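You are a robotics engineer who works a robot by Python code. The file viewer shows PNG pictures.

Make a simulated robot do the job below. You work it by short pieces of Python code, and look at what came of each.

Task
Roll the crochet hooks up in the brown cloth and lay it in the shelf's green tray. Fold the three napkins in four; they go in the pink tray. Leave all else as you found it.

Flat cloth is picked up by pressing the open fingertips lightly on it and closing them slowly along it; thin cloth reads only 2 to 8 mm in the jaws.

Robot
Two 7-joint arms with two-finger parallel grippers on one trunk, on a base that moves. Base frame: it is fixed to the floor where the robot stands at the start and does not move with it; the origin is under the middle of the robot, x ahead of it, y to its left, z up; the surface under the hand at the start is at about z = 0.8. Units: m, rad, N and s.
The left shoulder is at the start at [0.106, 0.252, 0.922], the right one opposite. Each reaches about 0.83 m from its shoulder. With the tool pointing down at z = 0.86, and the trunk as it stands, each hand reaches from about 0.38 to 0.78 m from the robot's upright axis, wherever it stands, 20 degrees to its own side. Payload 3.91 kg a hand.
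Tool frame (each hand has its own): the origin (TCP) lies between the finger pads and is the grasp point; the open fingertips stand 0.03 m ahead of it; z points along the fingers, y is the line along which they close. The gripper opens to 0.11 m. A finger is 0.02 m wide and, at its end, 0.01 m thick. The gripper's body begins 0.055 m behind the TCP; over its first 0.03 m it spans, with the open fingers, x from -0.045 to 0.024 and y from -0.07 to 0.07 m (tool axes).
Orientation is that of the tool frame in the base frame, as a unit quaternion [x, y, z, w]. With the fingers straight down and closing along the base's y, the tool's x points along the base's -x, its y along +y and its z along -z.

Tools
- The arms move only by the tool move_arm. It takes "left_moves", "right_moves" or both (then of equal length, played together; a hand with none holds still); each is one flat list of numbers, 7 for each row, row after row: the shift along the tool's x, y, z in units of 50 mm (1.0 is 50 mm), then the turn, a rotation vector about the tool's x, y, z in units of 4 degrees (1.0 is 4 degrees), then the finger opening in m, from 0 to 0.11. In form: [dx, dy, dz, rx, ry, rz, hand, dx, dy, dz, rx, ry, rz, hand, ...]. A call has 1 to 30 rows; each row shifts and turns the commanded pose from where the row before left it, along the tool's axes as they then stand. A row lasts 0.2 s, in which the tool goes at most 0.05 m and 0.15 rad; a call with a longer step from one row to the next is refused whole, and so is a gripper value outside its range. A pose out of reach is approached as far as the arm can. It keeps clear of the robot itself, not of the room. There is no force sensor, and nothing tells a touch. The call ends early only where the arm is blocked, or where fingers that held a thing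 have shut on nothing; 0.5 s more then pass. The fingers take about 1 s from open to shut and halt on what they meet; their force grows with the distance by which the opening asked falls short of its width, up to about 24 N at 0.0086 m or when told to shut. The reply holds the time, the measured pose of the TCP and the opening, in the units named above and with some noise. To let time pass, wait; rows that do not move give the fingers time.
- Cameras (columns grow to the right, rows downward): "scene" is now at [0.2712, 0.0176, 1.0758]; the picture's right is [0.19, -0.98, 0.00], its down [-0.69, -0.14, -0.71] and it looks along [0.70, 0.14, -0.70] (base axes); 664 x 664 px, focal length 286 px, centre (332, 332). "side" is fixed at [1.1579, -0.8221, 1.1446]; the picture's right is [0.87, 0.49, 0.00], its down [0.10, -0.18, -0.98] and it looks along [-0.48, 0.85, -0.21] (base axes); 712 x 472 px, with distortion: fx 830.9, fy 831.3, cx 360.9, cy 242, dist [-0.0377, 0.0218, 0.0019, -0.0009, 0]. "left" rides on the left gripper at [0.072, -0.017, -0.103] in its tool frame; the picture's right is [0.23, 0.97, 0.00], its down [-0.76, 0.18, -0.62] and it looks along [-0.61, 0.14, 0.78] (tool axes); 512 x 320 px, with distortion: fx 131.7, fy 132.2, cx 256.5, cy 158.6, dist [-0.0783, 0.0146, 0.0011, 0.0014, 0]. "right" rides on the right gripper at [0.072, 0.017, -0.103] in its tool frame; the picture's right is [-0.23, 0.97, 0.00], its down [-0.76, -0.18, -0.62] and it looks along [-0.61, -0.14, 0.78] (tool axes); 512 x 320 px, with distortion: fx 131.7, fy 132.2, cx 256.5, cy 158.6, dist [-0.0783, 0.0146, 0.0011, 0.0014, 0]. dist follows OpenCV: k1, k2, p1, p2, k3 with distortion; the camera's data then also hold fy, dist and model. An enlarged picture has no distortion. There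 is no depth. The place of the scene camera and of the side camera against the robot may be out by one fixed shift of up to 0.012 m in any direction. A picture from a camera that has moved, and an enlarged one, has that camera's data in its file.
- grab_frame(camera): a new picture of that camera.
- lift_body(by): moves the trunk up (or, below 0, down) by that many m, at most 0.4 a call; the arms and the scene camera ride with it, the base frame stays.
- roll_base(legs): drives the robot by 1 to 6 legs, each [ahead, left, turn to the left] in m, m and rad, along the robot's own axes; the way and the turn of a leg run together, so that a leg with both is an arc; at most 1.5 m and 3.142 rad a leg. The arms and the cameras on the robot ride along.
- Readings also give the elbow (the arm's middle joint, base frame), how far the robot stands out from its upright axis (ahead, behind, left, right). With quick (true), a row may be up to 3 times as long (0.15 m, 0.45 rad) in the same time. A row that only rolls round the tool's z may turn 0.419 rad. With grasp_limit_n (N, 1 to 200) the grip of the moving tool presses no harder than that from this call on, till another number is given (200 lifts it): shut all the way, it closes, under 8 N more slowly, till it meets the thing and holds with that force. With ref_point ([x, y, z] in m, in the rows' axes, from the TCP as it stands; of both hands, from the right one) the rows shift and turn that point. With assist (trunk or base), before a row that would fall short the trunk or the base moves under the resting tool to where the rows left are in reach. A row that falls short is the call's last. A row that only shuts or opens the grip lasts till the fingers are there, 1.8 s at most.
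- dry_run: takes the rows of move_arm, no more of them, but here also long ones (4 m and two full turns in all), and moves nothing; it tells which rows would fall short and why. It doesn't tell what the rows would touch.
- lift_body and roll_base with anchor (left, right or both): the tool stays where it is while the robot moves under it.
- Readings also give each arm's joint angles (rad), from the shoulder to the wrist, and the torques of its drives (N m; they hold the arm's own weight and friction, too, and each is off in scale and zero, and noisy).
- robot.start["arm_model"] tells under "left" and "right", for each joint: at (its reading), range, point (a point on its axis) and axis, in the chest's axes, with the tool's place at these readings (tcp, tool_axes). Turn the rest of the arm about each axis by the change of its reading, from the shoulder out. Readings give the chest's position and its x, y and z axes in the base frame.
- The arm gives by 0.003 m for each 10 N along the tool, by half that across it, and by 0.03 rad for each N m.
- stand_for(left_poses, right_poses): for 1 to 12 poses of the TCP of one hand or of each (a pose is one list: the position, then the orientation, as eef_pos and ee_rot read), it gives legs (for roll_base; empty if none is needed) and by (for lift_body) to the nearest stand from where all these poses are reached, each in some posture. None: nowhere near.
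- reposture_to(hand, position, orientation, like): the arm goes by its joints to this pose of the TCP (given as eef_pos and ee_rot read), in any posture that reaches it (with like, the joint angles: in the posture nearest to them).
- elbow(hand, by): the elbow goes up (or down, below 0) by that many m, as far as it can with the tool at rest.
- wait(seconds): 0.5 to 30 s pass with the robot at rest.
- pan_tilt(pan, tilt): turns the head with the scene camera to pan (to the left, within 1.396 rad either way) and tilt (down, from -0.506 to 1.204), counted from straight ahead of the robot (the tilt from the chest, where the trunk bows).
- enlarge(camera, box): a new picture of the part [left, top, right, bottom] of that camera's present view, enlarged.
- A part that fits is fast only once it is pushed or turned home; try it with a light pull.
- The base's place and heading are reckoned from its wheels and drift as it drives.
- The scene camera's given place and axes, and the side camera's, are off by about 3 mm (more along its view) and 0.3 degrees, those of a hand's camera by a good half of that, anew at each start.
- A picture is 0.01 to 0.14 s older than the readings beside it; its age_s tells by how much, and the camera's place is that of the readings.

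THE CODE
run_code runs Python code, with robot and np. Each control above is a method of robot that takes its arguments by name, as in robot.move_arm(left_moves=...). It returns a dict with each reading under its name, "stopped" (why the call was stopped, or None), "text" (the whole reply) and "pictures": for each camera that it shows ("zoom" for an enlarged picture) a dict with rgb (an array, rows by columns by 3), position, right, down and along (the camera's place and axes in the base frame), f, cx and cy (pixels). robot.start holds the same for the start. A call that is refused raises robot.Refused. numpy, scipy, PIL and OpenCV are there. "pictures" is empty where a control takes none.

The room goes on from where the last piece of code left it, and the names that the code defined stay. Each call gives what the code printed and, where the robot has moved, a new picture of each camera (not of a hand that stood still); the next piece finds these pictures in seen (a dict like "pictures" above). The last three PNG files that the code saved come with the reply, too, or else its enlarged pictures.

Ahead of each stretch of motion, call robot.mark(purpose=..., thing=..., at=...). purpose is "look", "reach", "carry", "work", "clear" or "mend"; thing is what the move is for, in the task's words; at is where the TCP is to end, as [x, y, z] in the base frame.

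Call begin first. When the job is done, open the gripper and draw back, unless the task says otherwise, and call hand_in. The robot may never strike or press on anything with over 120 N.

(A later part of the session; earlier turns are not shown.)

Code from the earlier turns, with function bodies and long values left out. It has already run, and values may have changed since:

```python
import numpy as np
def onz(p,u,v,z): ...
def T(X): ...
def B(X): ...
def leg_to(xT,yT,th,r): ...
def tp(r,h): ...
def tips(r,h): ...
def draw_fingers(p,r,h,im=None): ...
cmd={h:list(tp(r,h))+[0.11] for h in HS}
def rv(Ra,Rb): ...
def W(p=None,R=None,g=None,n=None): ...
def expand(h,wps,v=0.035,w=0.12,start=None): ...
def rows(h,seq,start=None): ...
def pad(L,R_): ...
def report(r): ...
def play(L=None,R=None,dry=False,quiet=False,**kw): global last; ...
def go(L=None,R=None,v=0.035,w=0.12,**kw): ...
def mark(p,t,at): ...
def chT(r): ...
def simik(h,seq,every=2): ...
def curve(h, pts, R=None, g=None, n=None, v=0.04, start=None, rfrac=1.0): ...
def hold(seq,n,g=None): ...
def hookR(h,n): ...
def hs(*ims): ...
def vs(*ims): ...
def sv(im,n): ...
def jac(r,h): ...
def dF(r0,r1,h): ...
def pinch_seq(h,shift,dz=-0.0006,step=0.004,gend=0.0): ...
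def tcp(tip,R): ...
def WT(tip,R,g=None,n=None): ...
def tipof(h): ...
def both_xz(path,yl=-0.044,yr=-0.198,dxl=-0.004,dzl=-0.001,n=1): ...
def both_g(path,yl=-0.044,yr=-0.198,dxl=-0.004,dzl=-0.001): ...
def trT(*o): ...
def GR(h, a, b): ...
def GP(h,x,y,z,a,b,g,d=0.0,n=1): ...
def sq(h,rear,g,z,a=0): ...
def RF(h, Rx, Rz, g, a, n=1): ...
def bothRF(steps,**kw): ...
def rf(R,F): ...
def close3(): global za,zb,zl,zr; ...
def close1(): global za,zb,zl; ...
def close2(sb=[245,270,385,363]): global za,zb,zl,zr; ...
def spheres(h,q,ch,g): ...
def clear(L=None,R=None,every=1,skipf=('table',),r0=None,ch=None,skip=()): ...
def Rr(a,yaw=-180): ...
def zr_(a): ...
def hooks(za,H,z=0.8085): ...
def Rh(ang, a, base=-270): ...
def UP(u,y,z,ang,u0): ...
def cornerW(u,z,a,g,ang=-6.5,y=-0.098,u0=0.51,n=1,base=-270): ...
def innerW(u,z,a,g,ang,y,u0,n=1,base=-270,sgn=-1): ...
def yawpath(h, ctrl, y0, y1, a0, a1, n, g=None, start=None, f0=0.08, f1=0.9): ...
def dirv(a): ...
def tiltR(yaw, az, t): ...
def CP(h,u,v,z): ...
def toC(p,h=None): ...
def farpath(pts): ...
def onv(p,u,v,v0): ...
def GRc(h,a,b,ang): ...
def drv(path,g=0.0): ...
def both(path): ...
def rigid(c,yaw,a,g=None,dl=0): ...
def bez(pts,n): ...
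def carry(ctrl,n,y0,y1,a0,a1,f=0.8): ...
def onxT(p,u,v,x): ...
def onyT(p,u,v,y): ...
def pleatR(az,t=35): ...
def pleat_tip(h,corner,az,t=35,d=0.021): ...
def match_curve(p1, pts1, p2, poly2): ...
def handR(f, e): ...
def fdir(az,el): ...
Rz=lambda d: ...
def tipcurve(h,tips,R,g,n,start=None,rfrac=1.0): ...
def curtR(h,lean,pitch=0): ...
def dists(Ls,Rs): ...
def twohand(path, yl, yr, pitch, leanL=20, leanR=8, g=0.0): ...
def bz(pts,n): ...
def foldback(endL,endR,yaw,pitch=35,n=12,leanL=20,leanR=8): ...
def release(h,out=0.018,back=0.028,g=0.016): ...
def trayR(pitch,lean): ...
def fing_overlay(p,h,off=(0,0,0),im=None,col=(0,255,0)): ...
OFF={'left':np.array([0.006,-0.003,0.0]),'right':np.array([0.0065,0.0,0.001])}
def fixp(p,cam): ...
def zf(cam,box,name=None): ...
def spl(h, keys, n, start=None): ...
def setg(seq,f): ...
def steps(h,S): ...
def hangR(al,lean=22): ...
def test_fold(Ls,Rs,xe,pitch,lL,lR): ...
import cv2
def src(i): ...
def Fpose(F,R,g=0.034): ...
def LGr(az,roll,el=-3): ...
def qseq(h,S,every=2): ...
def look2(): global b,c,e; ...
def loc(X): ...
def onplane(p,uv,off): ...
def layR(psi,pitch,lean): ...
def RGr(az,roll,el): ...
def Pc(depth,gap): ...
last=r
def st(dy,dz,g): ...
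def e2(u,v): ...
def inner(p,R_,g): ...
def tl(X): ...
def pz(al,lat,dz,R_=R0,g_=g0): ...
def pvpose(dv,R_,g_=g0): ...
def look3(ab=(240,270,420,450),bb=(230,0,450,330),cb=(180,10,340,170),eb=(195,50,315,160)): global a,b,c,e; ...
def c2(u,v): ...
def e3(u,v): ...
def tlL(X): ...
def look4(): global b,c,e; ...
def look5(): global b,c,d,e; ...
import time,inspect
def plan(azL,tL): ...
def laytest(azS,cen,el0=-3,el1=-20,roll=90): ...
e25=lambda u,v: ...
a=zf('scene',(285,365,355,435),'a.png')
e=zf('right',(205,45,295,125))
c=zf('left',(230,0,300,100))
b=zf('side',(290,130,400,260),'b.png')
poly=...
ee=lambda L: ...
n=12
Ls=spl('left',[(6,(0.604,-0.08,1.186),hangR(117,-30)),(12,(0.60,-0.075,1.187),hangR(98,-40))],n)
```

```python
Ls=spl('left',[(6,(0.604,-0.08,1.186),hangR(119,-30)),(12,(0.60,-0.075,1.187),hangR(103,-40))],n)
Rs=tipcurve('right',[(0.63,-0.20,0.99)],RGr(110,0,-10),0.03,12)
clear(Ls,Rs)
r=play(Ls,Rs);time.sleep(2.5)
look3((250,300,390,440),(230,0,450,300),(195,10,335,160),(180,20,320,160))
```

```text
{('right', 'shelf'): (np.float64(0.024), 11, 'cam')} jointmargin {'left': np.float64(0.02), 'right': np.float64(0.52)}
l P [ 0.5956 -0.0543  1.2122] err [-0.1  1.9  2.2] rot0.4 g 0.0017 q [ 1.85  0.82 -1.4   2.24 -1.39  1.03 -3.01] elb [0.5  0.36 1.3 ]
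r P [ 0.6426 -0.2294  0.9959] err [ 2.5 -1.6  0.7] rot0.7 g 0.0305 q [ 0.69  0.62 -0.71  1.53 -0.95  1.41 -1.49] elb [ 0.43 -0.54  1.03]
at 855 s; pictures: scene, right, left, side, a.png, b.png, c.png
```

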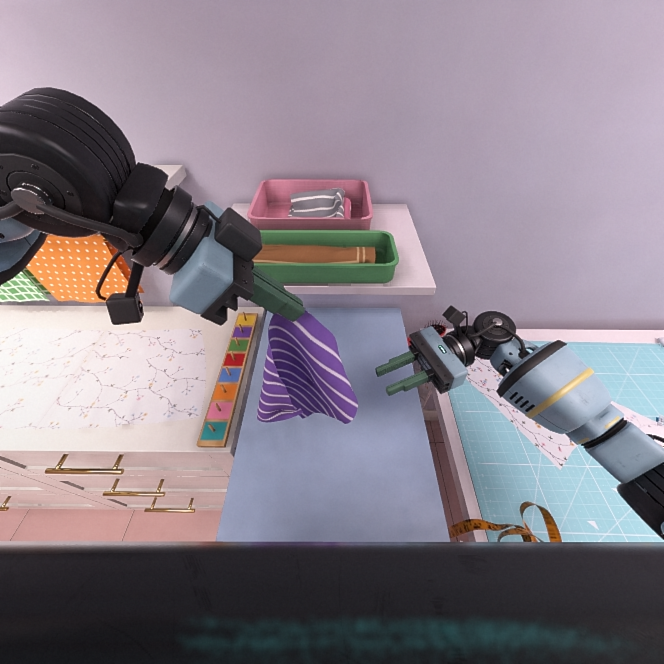

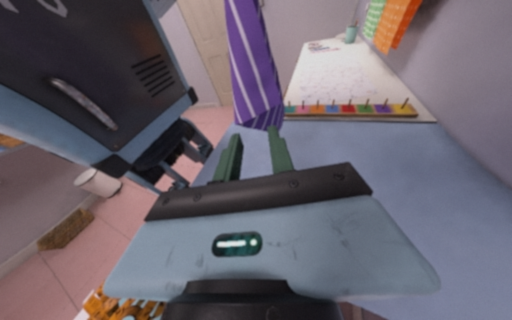

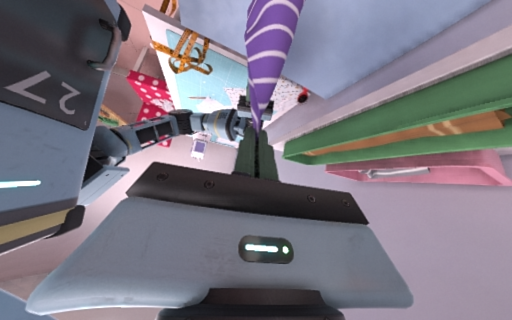

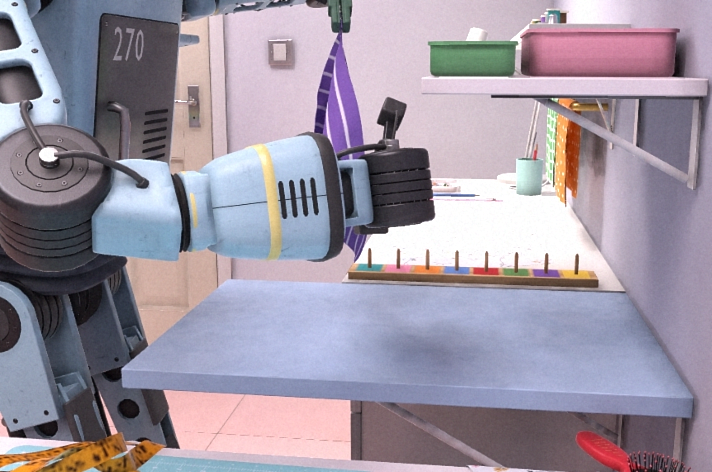

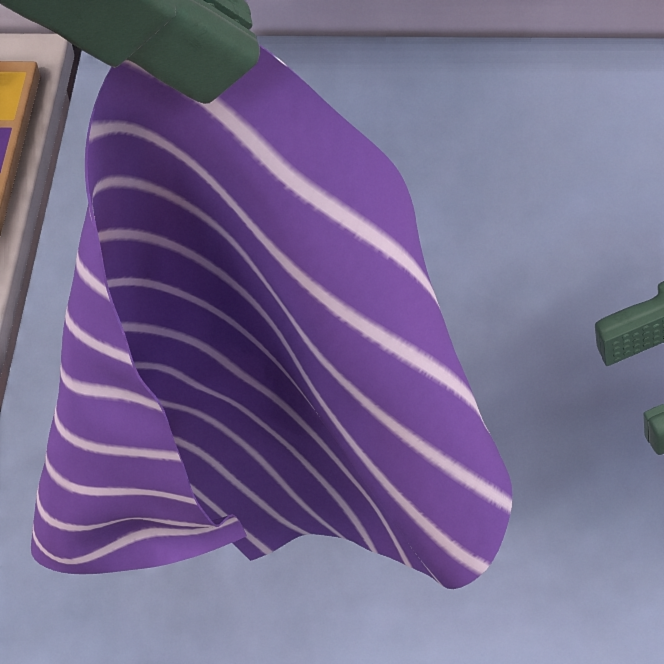

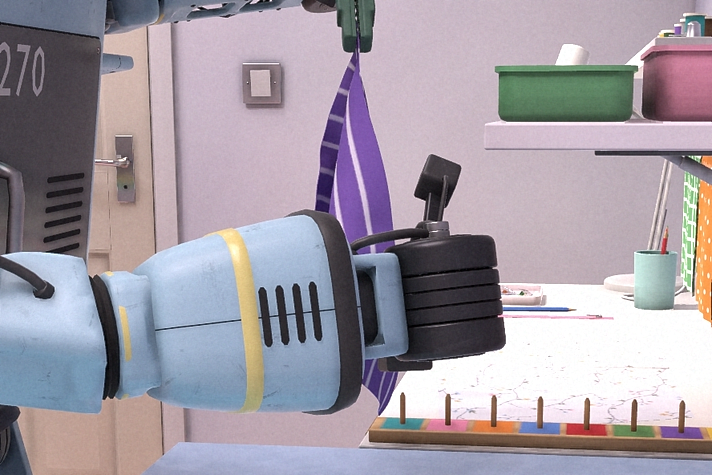

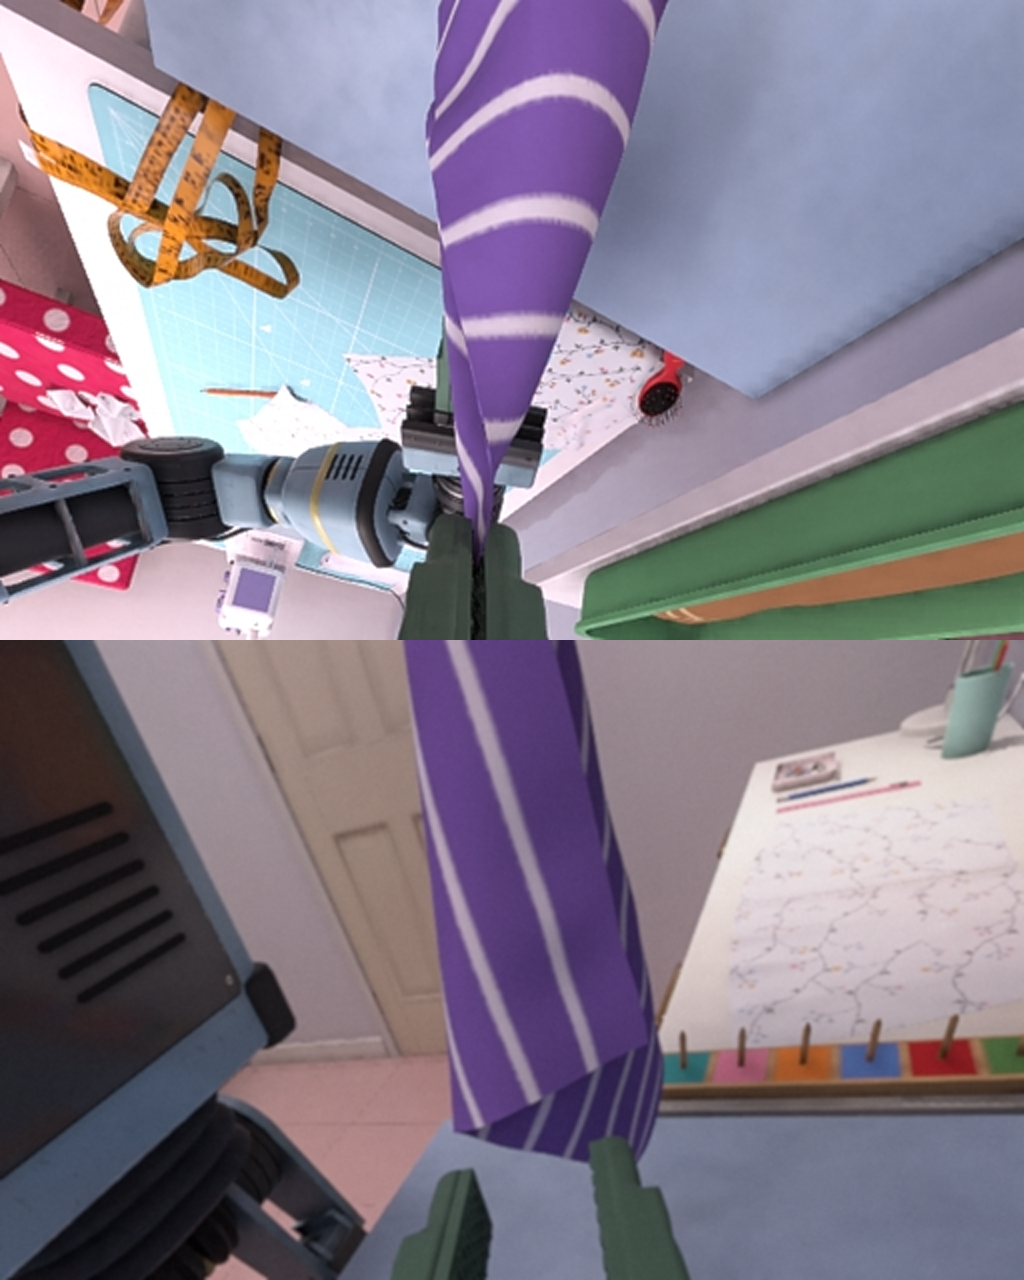

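```python
a=zf('scene',(250,365,370,445),'a.png');c=zf('left',(225,0,315,57));sv(cv2.resize(c['rgb'],None,fx=2,fy=2,interpolation=cv2.INTER_CUBIC),'c.png')
b=zf('side',(290,20,400,150),'b.png');e=zf('right',(205,40,305,140))
for z_ in (0.97,0.98,0.99,1.0): print(z_,np.round(T(onz(a,283,290,z_)),4))
```

```text
0.97 [ 0.6033 -0.0561  0.97  ]
0.98 [ 0.5978 -0.0573  0.98  ]
0.99 [ 0.5924 -0.0586  0.99  ]
1.0 [ 0.587  -0.0598  1.    ]
at 855 s; pictures: a.png, c.png, b.png
```

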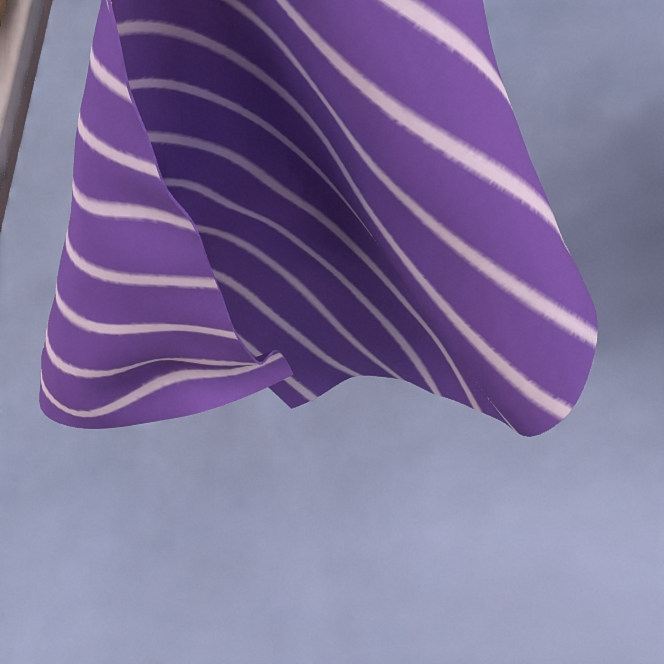

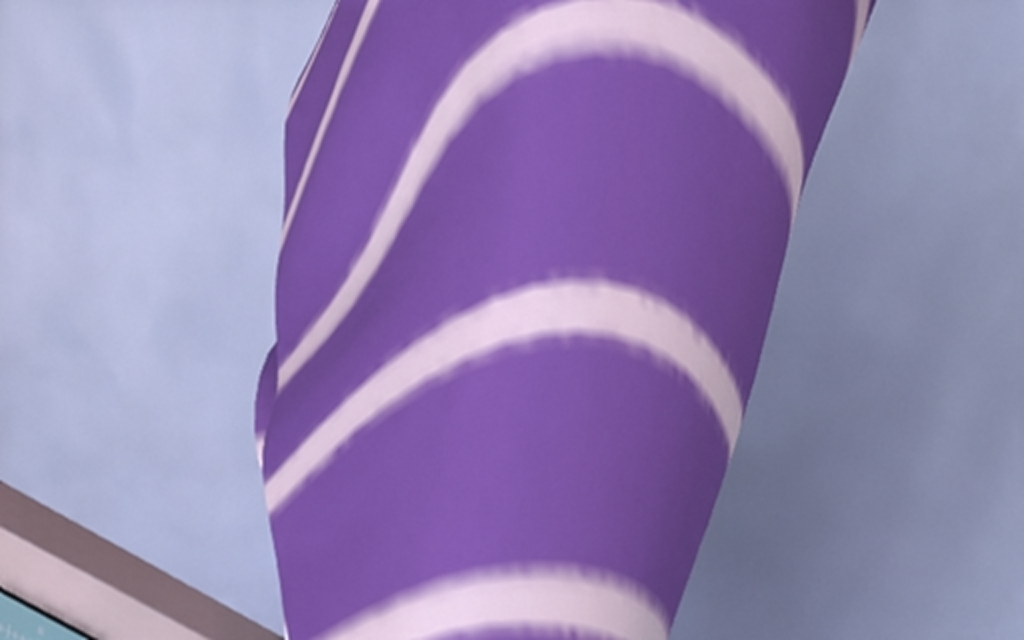

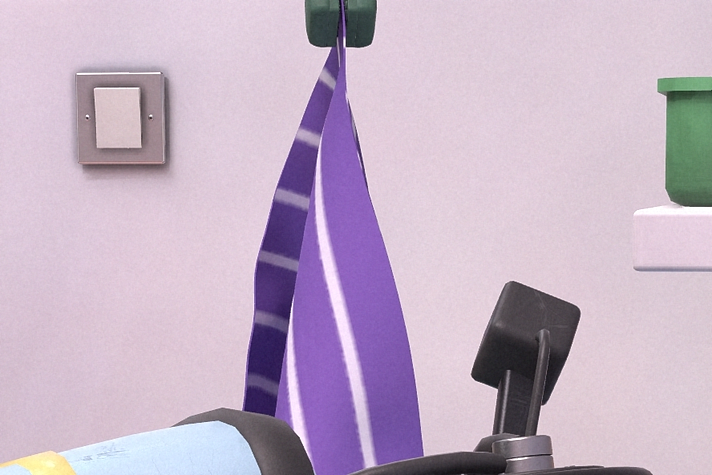

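```python
for z_ in (0.97,0.98,0.99): print(z_,np.round(T(onz(a,293,373,z_)),4),np.round(T(onz(a,200,408,z_-0.012)),4),np.round(T(onz(a,100,427,z_-0.025)),4))
Hh=match_curve(a,[(120,32),(128,84),(150,138),(166,182),(198,232),(214,275)],b,[(338,45),(322,72),(300,130),(277,190),(258,255),(254,315),(247,380),(243,410)])
print(np.linalg.norm(np.diff(Hh,axis=0),axis=1))
sv(cv2.resize(e['rgb'],None,fx=2,fy=2,interpolation=cv2.INTER_CUBIC),'c.png')
e_=zf('right',(180,20,320,160))
print('lobe s3',trT((a,568,413),(e_,482/2,(1128-640)/2)),'lobe s2',trT((a,597,335),(e_,535/2,(1100-640)/2)),'lobe end',trT((a,527,436),(e_,455/2,(1130-640)/2)))
```

```text
0.97 [ 0.5746 -0.0614  0.97  ] [ 0.5685 -0.0317  0.958 ] [0.5679 0.0019 0.945 ]
0.98 [ 0.5699 -0.0625  0.98  ] [ 0.564  -0.0334  0.968 ] [ 0.5635 -0.0005  0.955 ]
0.99 [ 0.5651 -0.0636  0.99  ] [ 0.5594 -0.0351  0.978 ] [ 0.5591 -0.0028  0.965 ]
(120, 32) [289. 157.] [ 0.5702 -0.0366  1.1492] [0.0, 0.0]
(128, 84) [277. 191.] [ 0.5651 -0.0371  1.1367] [0.0002, 0.0002]
(150, 138) [265. 233.] [ 0.5609 -0.0404  1.1211] [0.0002, 0.0002]
(166, 182) [257. 273.] [ 0.5582 -0.0425  1.1062] [0.0001, 0.0001]
(198, 232) [252. 331.] [ 0.5572 -0.0476  1.0844] [0.0, 0.0]
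(214, 275) [247. 380.] [ 0.5554 -0.0498  1.0662] [0.0, 0.0]
[0.0136 0.0165 0.0153 0.0224 0.0184]
lobe s3 (array([ 0.5694, -0.1439,  0.9621]), [0.0047, 0.0047]) lobe s2 (array([ 0.5942, -0.1506,  0.9754]), [0.0099, 0.0099]) lobe end (array([ 0.5577, -0.1354,  0.9597]), [0.0019, 0.0019])
at 855 s; pictures: c.png
```

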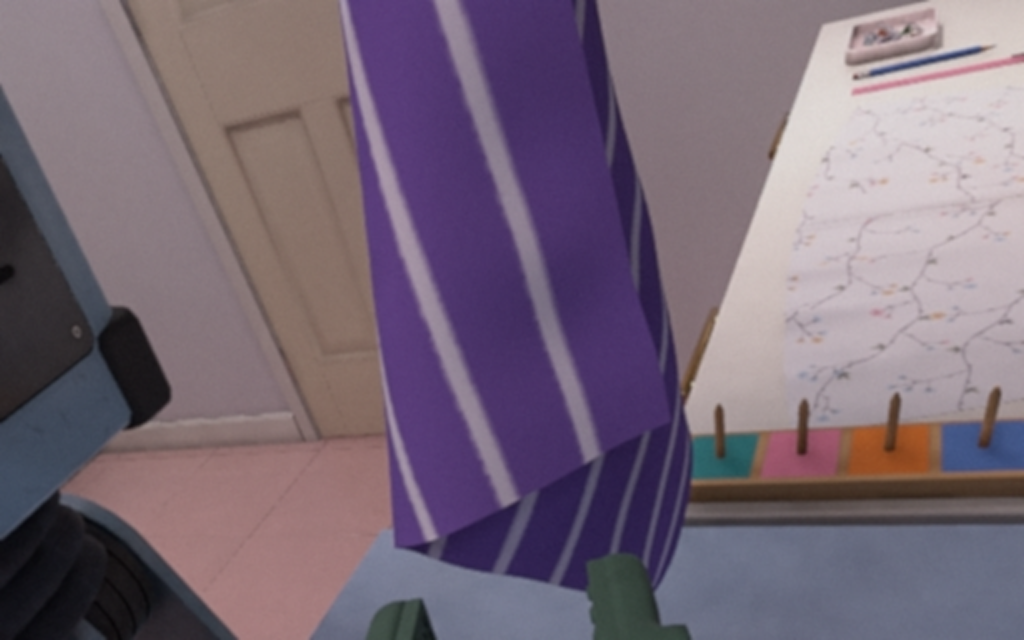

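```python
n=14
Ls=tipcurve('left',[(0.625,-0.075,1.187)],hangR(110,-40),0.0,8)
RG=RGr(75,0,-18)
Kp=np.array([0.595,-0.064,0.977]);pre=Kp+OFF['right']-0.036*RG[:,2]+0.004*RG[:,0]+[-0.006,0,0]
Rs=tipcurve('right',[(0.57,-0.215,0.99),pre-0.06*RG[:,2]+[-0.012,0,-0.01],pre],RG,0.03,n)
steps('right',Rs);clear(Ls,Rs)
mark('reach','purple napkin corner',Rs[-1][0])
r=play(Ls,Rs);time.sleep(2)
look3((255,335,365,445),(230,0,450,300),(195,10,335,160),(190,60,310,160))
```

```text
right max step 0.013 rot 0.053
{('right', 'shelf'): (np.float64(0.031), 0, 'cam')} jointmargin {'left': np.float64(0.02), 'right': np.float64(0.31)}
l P [ 0.6184 -0.0551  1.2121] err [-0.   1.8  2.1] rot0.4 g 0.0017 q [ 1.86  0.79 -1.42  2.21 -1.47  1.03 -2.88] elb [0.51 0.36 1.31]
r P [ 0.5815 -0.1251  1.0023] err [ 1.9 -1.7  0.1] rot0.8 g 0.0305 q [ 0.47  0.68 -0.87  2.2  -1.99  0.61 -0.44] elb [ 0.37 -0.56  1.01]
at 859 s; pictures: scene, right, left, side, a.png, b.png, c.png
```

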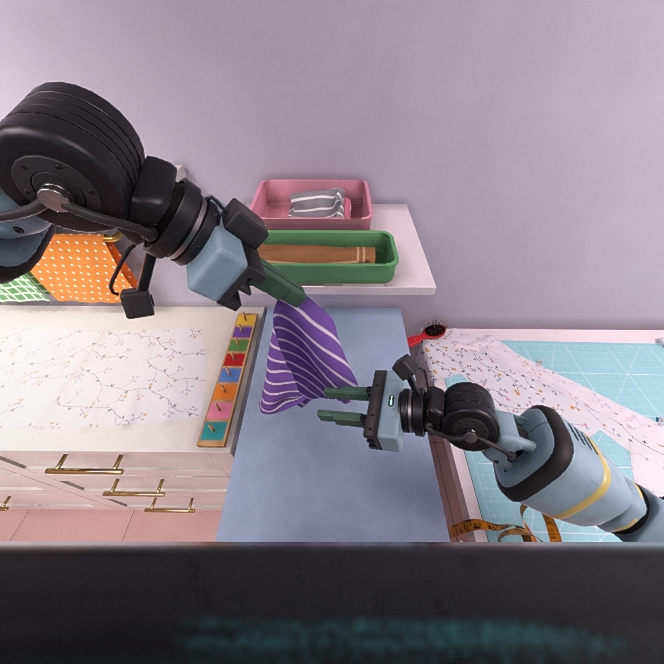

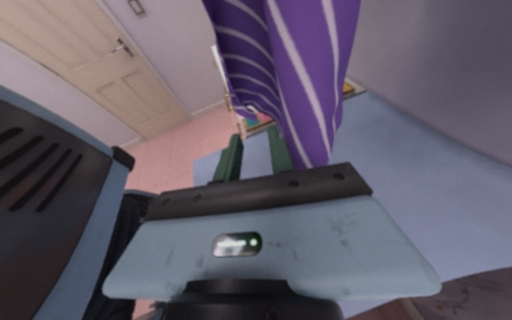

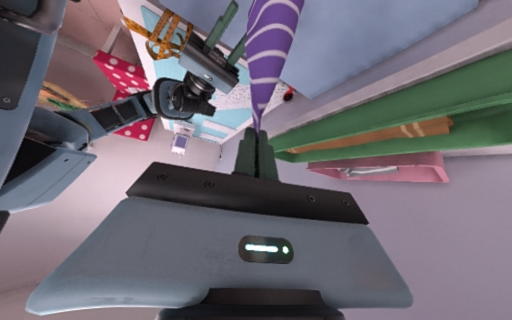

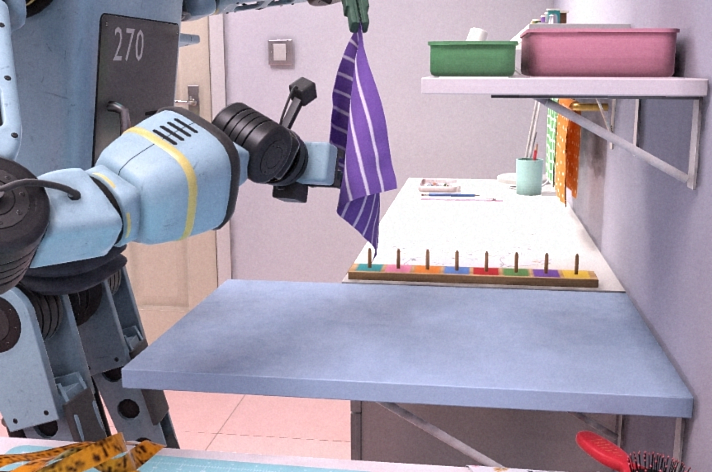

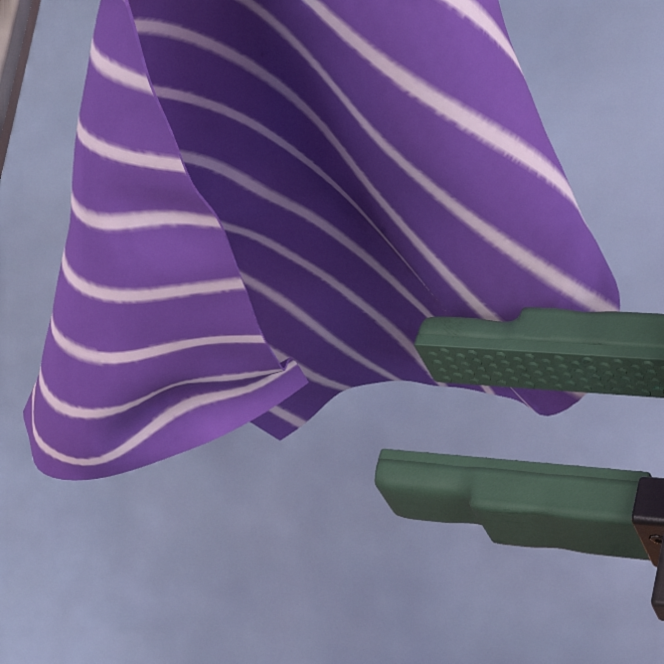

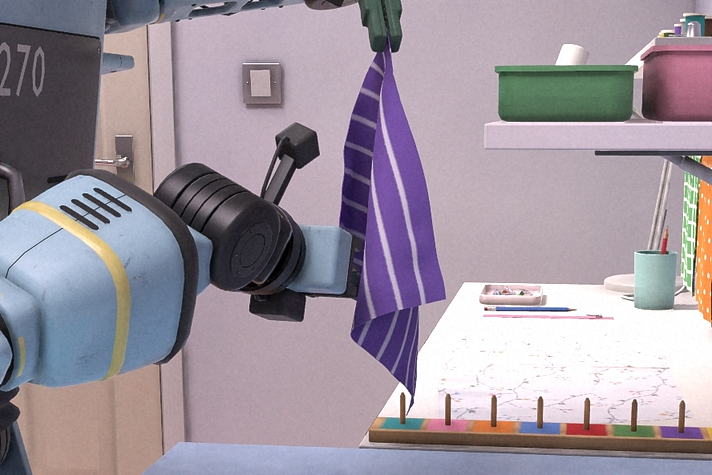

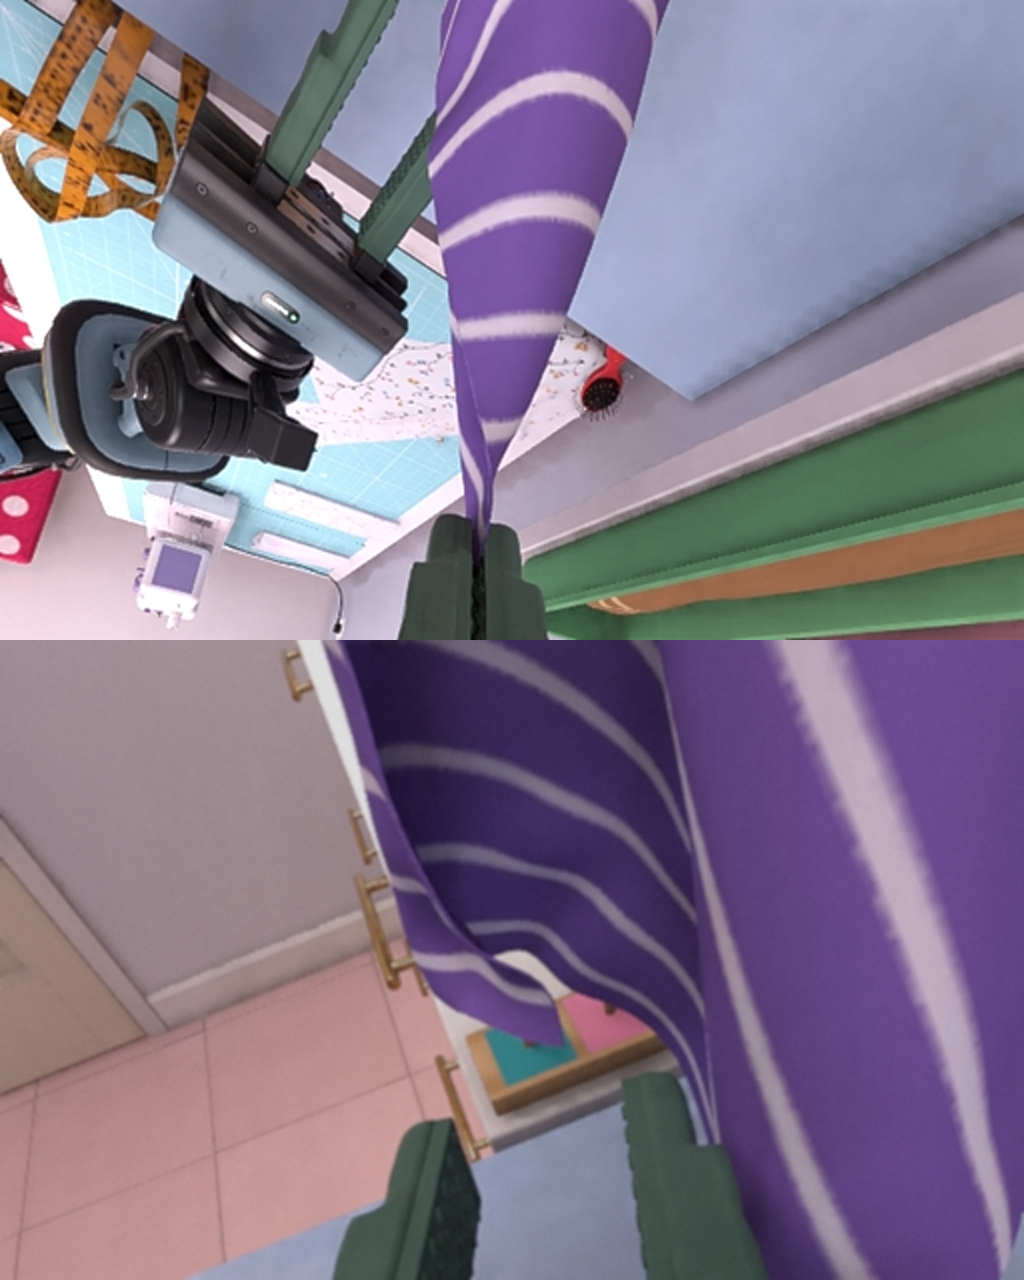

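```python
P,R=tp(last,'right')
for nm,o in {'corner':((a,308,378),e3(564,1045)),'s10':((a,296,364),e3(552,1000)),'s9':((a,280,372),e3(493,965)),'s8':((a,263,338),e3(428,886)),'s7':((a,243,283),e3(385,790)),'tipL':((a,381,450),e3(449,1120)),'tipR':((a,417,345),e3(624,1080))}.items():
    X,er=trT(*o);print(nm,X,er,tl(X))
h2=match_curve(a,[(280,400),(250,421),(200,448),(150,466)],e,ee([(564,1045),(530,1040),(490,1025),(450,1008),(428,990),(415,965),(420,940)]))
print(np.array([tl(x) for x in h2]))
```

```text
corner [ 0.5934 -0.0667  0.9869] [0.0004, 0.0004] [0.0052 0.0035 0.0626]
s10 [ 0.5933 -0.0638  0.9964] [0.0002, 0.0002] [0.015  0.0027 0.0623]
s9 [ 0.5843 -0.061   1.0076] [0.0002, 0.0002] [ 0.0258 -0.0067  0.0594]
s8 [ 0.5799 -0.0591  1.0281] [0.0029, 0.0029] [ 0.0456 -0.0114  0.0538]
s7 [ 0.5816 -0.0559  1.0462] [0.0063, 0.0063] [ 0.0639 -0.0105  0.0515]
tipL [ 0.5652 -0.0891  0.9996] [0.0004, 0.0004] [ 0.0084 -0.0183  0.0315]
tipR [ 0.5972 -0.0978  1.0002] [0.0002, 0.0002] [0.0088 0.0148 0.0307]
(280, 400) [269. 201.] [ 0.5887 -0.0587  0.9835] [0.0, 0.0]
(250, 421) [249. 194.] [ 0.5813 -0.0509  0.9852] [0.0, 0.0]
(200, 448) [225. 184.] [ 0.5731 -0.0378  0.9853] [0.0, 0.0]
(150, 466) [226. 184.] [ 0.5732 -0.0222  0.9739] [0.0001, 0.0001]
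[[ 0.004  -0.003   0.07  ]
 [ 0.0073 -0.0121  0.0749]
 [ 0.0107 -0.0233  0.085 ]
 [ 0.0046 -0.027   0.1029]]
at 859 s; pictures: none, as the robot has not moved
```

```python
P0,R0,g0=cmd['right']
Kc=P0+R0@np.array([0.0056,0.005,0.0615])
RG=Rz(9)@R0
Pg=Kc-RG@np.array([-0.0055,0.007,0.0115])
Rs=curve('right',[Pg-0.025*RG[:,2],Pg],RG,0.028,6)
clear(None,Rs)
mark('reach','purple napkin corner',Pg)
r=play(None,Rs);time.sleep(1)
look3((265,355,345,435),(230,0,450,300),(195,0,335,100),(215,95,295,165))
```

```text
{} jointmargin {'right': np.float64(0.32)}
l P [ 0.6186 -0.055   1.2121] err [0.2 1.9 2.1] rot0.4 g 0.0017 q [ 1.86  0.79 -1.42  2.21 -1.47  1.03 -2.88] elb [0.51 0.36 1.31]
r P [ 0.5933 -0.0768  0.9977] err [ 1.2 -1.7  0.4] rot0.9 g 0.0277 q [ 0.62  0.55 -0.96  2.03 -1.79  0.68 -0.63] elb [ 0.42 -0.52  1.  ]
at 863 s; pictures: scene, right, side, a.png, b.png, c.png
```

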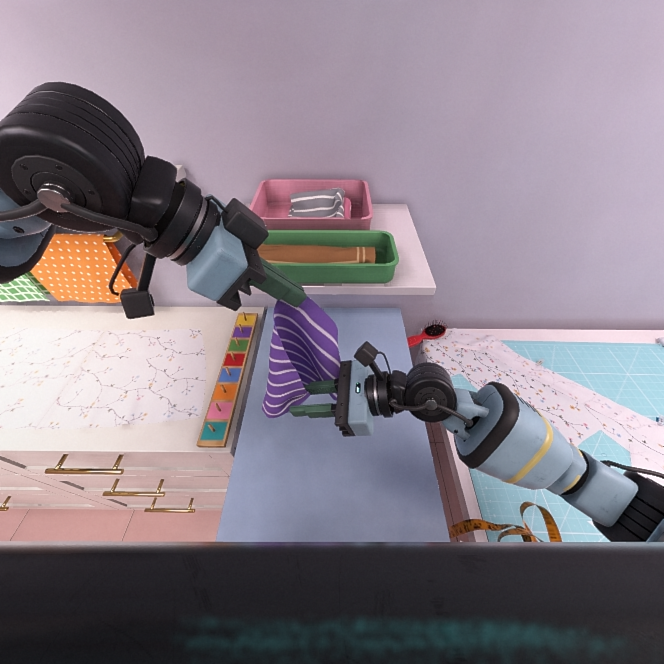

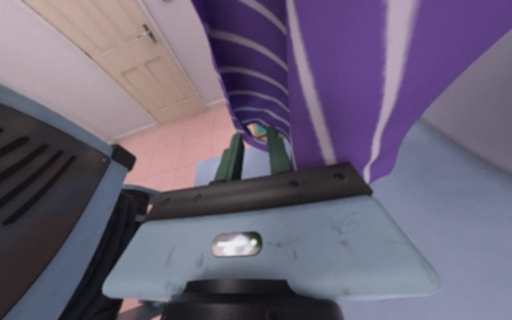

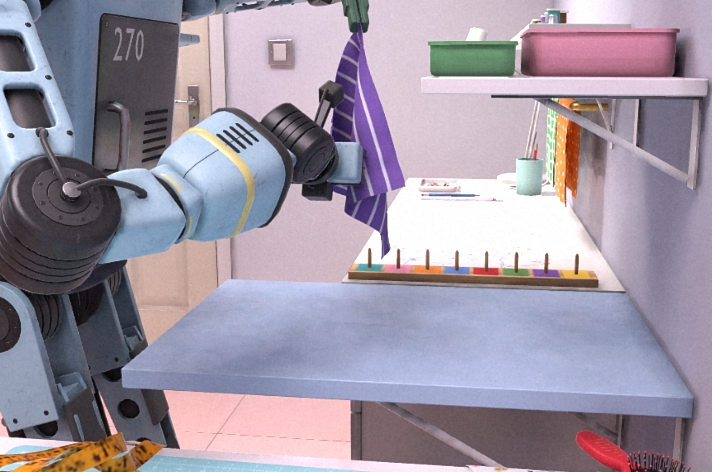

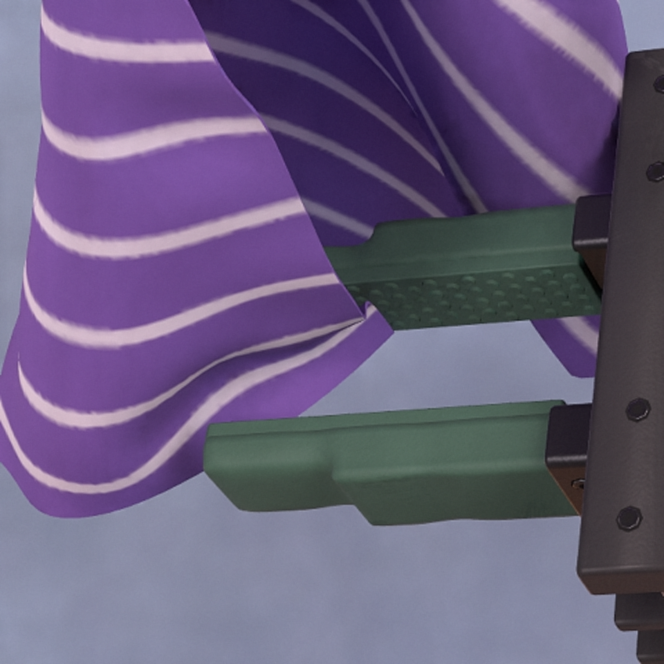

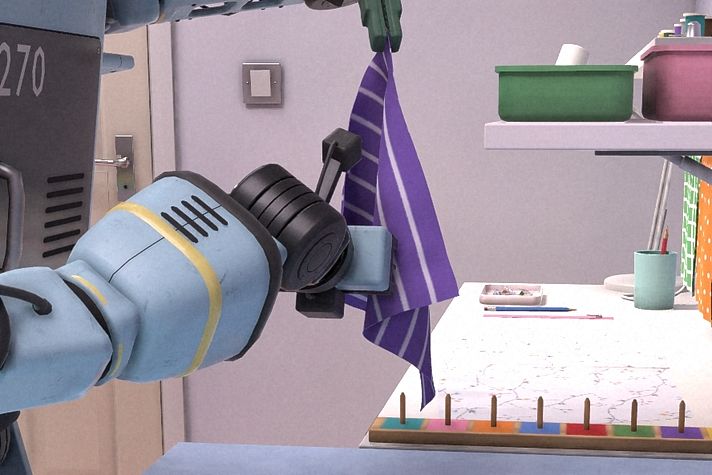

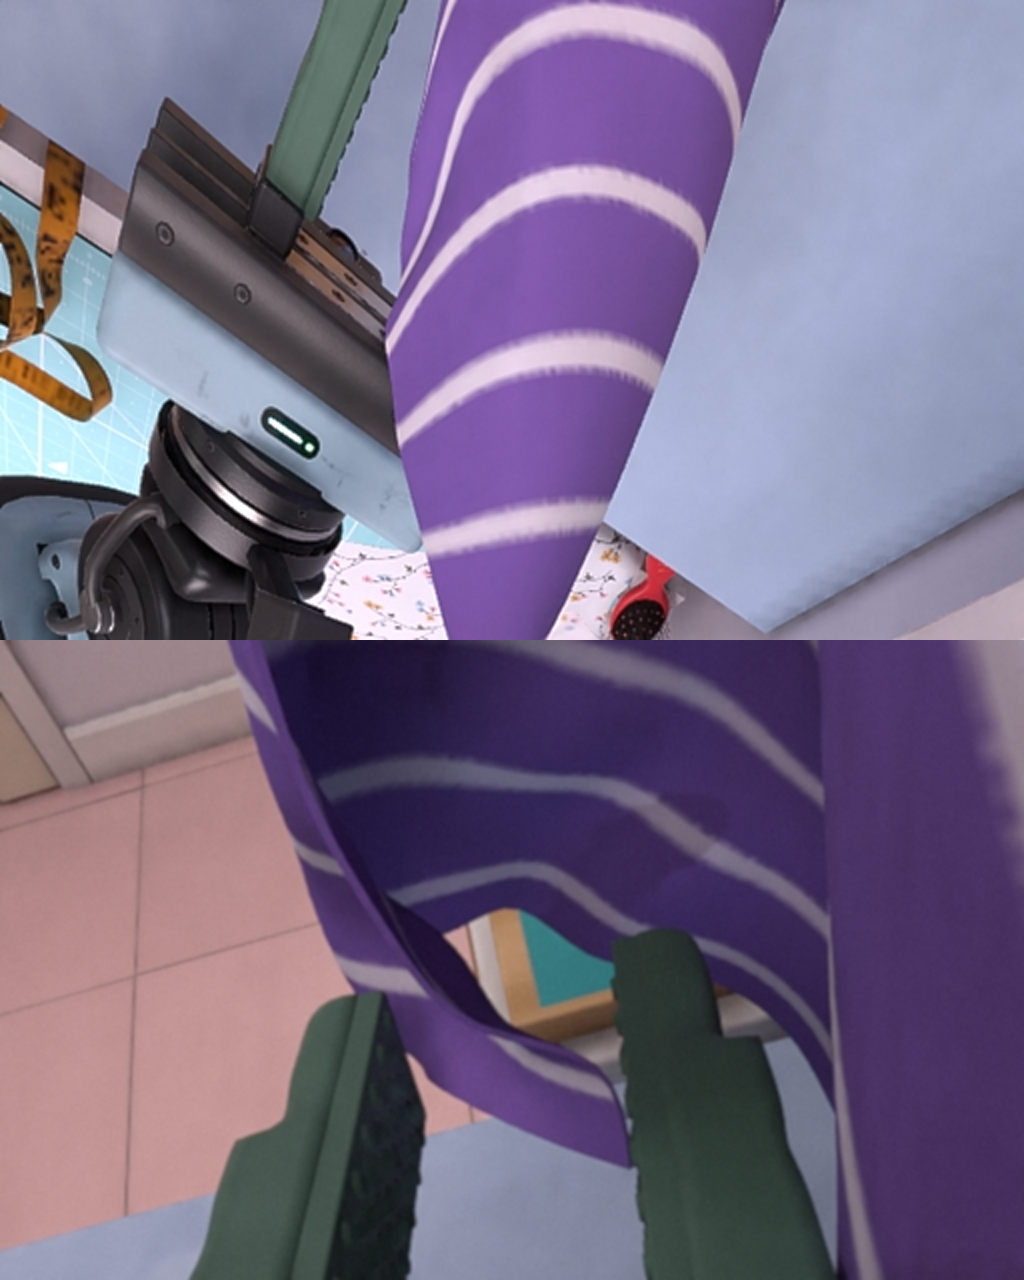

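```python
P,R=tp(last,'right')
for nm,o in {'corner':((a,393,331),e3(630,1167)),'s10':((a,372,308),e3(615,1092)),'s9':((a,362,316),e3(425,988)),'tipL':((a,208,424),e3(384,993))}.items():
    X,er=trT(*o);print(nm,X,er,tl(X))
h2=match_curve(a,[(360,366),(330,393),(300,415)],e,ee([(630,1167),(570,1150),(500,1122),(440,1088),(405,1050)]))
print(np.array([tl(x) for x in h2]))
```

```text
corner [ 0.5973 -0.0771  0.9915] [0.0007, 0.0007] [-0.0048  0.0104  0.0022]
s10 [ 0.5977 -0.0733  1.0001] [0.0007, 0.0007] [0.0046 0.0105 0.0031]
s9 [ 0.5832 -0.0736  1.0223] [0.0004, 0.0004] [ 0.0252 -0.0038 -0.0053]
tipL [ 0.5736 -0.0422  0.9946] [0.0005, 0.0005] [ 0.0084 -0.0162  0.0322]
(360, 366) [253. 242.] [ 0.5855 -0.0716  0.9979] [0.0003, 0.0003]
(330, 393) [250. 241.] [ 0.5839 -0.0649  0.99  ] [0.0006, 0.0006]
(300, 415) [255. 243.] [ 0.584  -0.058   0.9803] [0.0006, 0.0006]
[[ 0.0027 -0.0018  0.0044]
 [-0.0028 -0.0039  0.0131]
 [-0.0098 -0.0046  0.0227]]
at 863 s; pictures: none, as the robot has not moved
```

```python
P0,R0,g0=cmd['right']
way=[(0.0005,-0.001,-0.004,0.028),(0.001,-0.002,-0.007,0.024),(0.001,-0.002,-0.007,0.018),(0.001,-0.002,-0.007,0.012),(0.001,-0.002,-0.007,0.0),(0.001,-0.002,-0.007,0.0),(0.001,-0.002,-0.007,0.0)]
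Rs=[(P0+R0@np.array(w[:3]),R0,w[3]) for w in way]
r=play(None,Rs);time.sleep(0.5)
look3((265,355,345,435),(230,0,450,300),(195,0,335,100),(215,95,295,165))
```

```text
l P [ 0.6184 -0.0551  1.2121] err [-0.   1.8  2.1] rot0.4 g 0.0017 q [ 1.86  0.79 -1.42  2.21 -1.47  1.03 -2.88] elb [0.51 0.36 1.31]
r P [ 0.5908 -0.0833  1.0002] err [ 1.4 -2.2 -0.2] rot0.7 g 0.0017 q [ 0.61  0.57 -0.95  2.05 -1.78  0.68 -0.64] elb [ 0.41 -0.52  1.01]
at 866 s; pictures: scene, right, side, a.png, b.png, c.png
```

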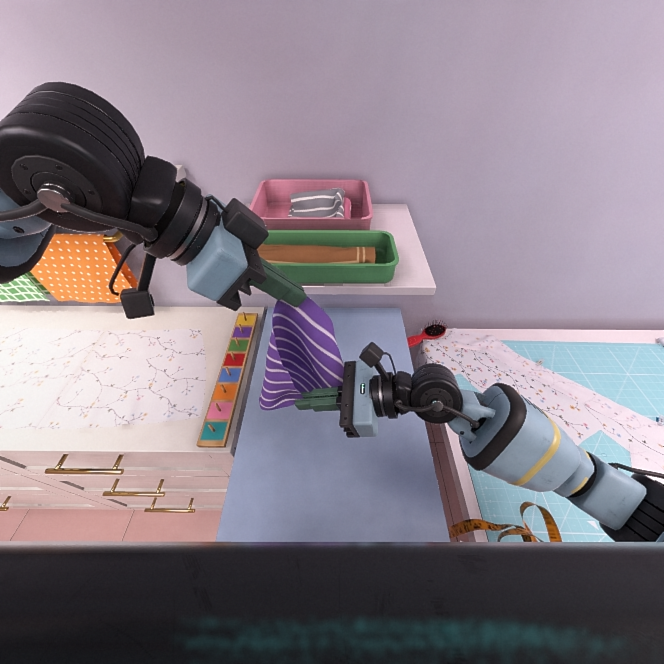

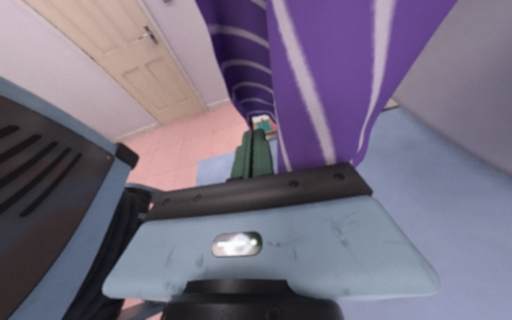

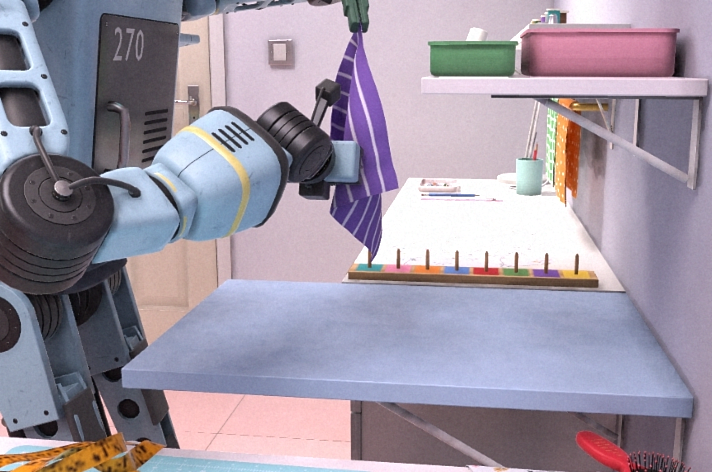

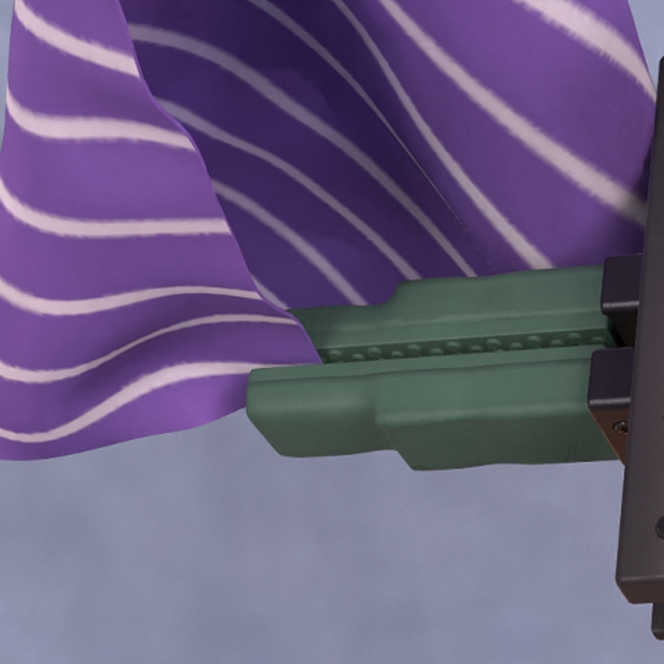

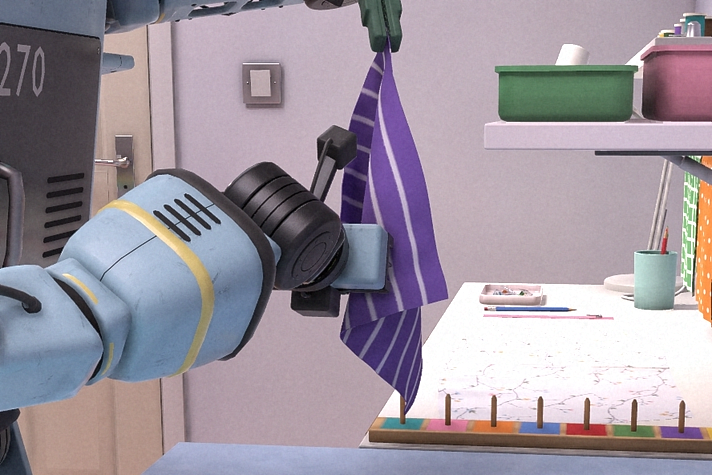

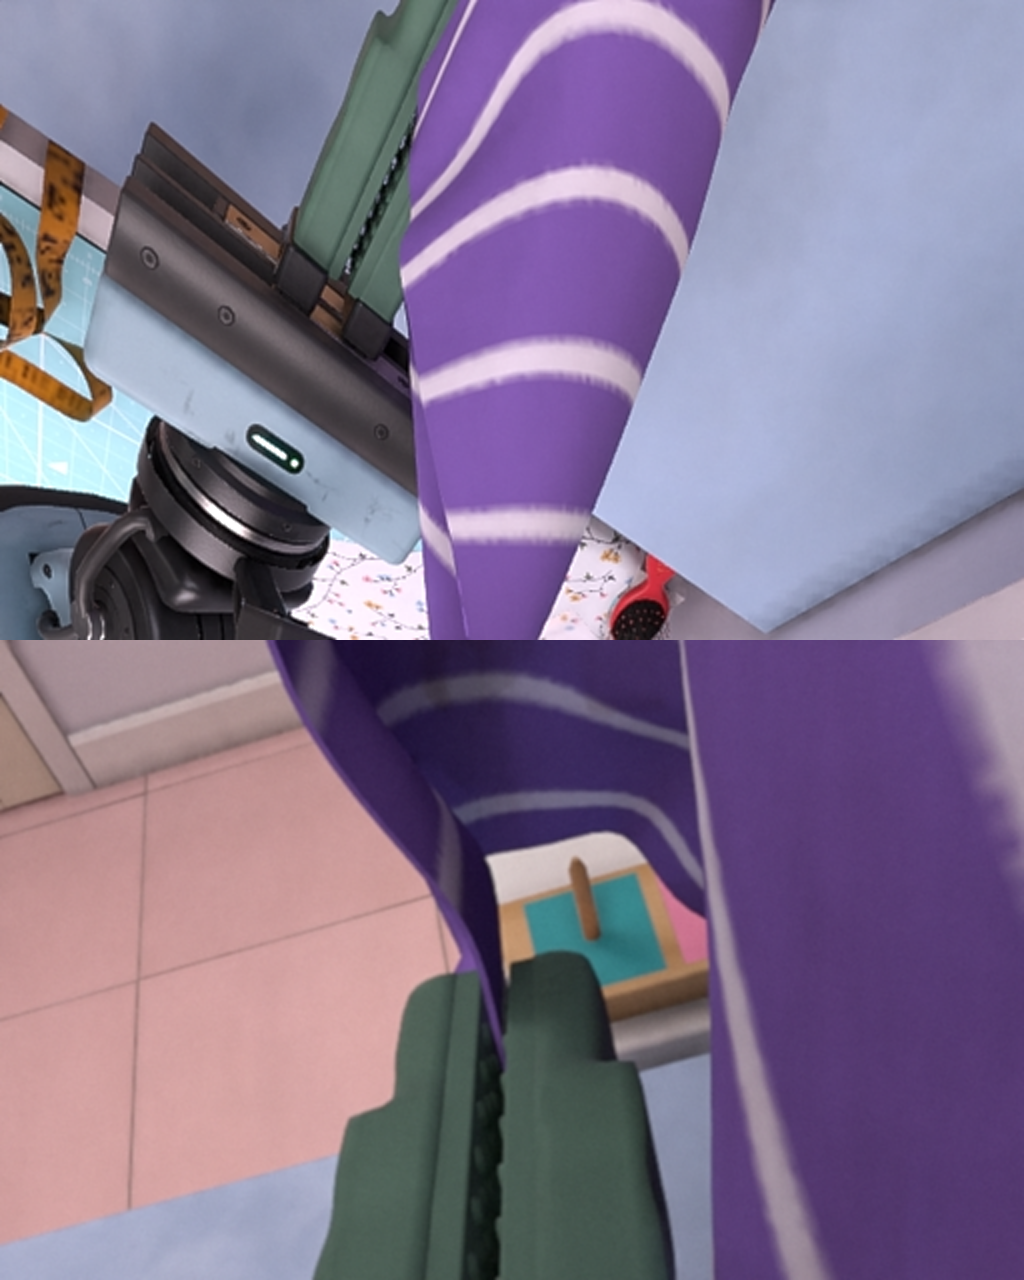

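```python
n=28
Ls=spl('left',[(9,(0.61,-0.055,1.178),hangR(158,-29)),(18,(0.585,-0.03,1.135),hangR(214,-11)),(28,(0.565,-0.015,1.07),curtR('left',5))],n)
Rs=spl('right',[(8,(0.578,-0.098,0.995),RGr(85,0,-25)),(17,(0.566,-0.168,1.022),RGr(88,0,-48)),(28,(0.563,-0.213,1.07),curtR('right',12))],n)
steps('left',Ls);steps('right',Rs);dists(Ls,Rs);clear(Ls,Rs);play(Ls,Rs,dry=True)
```

```text
left max step 0.008 rot 0.117
right max step 0.008 rot 0.052
[0.199 0.198 0.197 0.196 0.195 0.194 0.194 0.193 0.191 0.19  0.189 0.187 0.186 0.185 0.184 0.183 0.182 0.182 0.181 0.181 0.181 0.183 0.184 0.187
 0.189 0.192 0.195 0.198]
{} jointmargin {'left': np.float64(0.19), 'right': np.float64(0.18)}
28 rows: every row is in reach
at 866 s; pictures: scene, side
```

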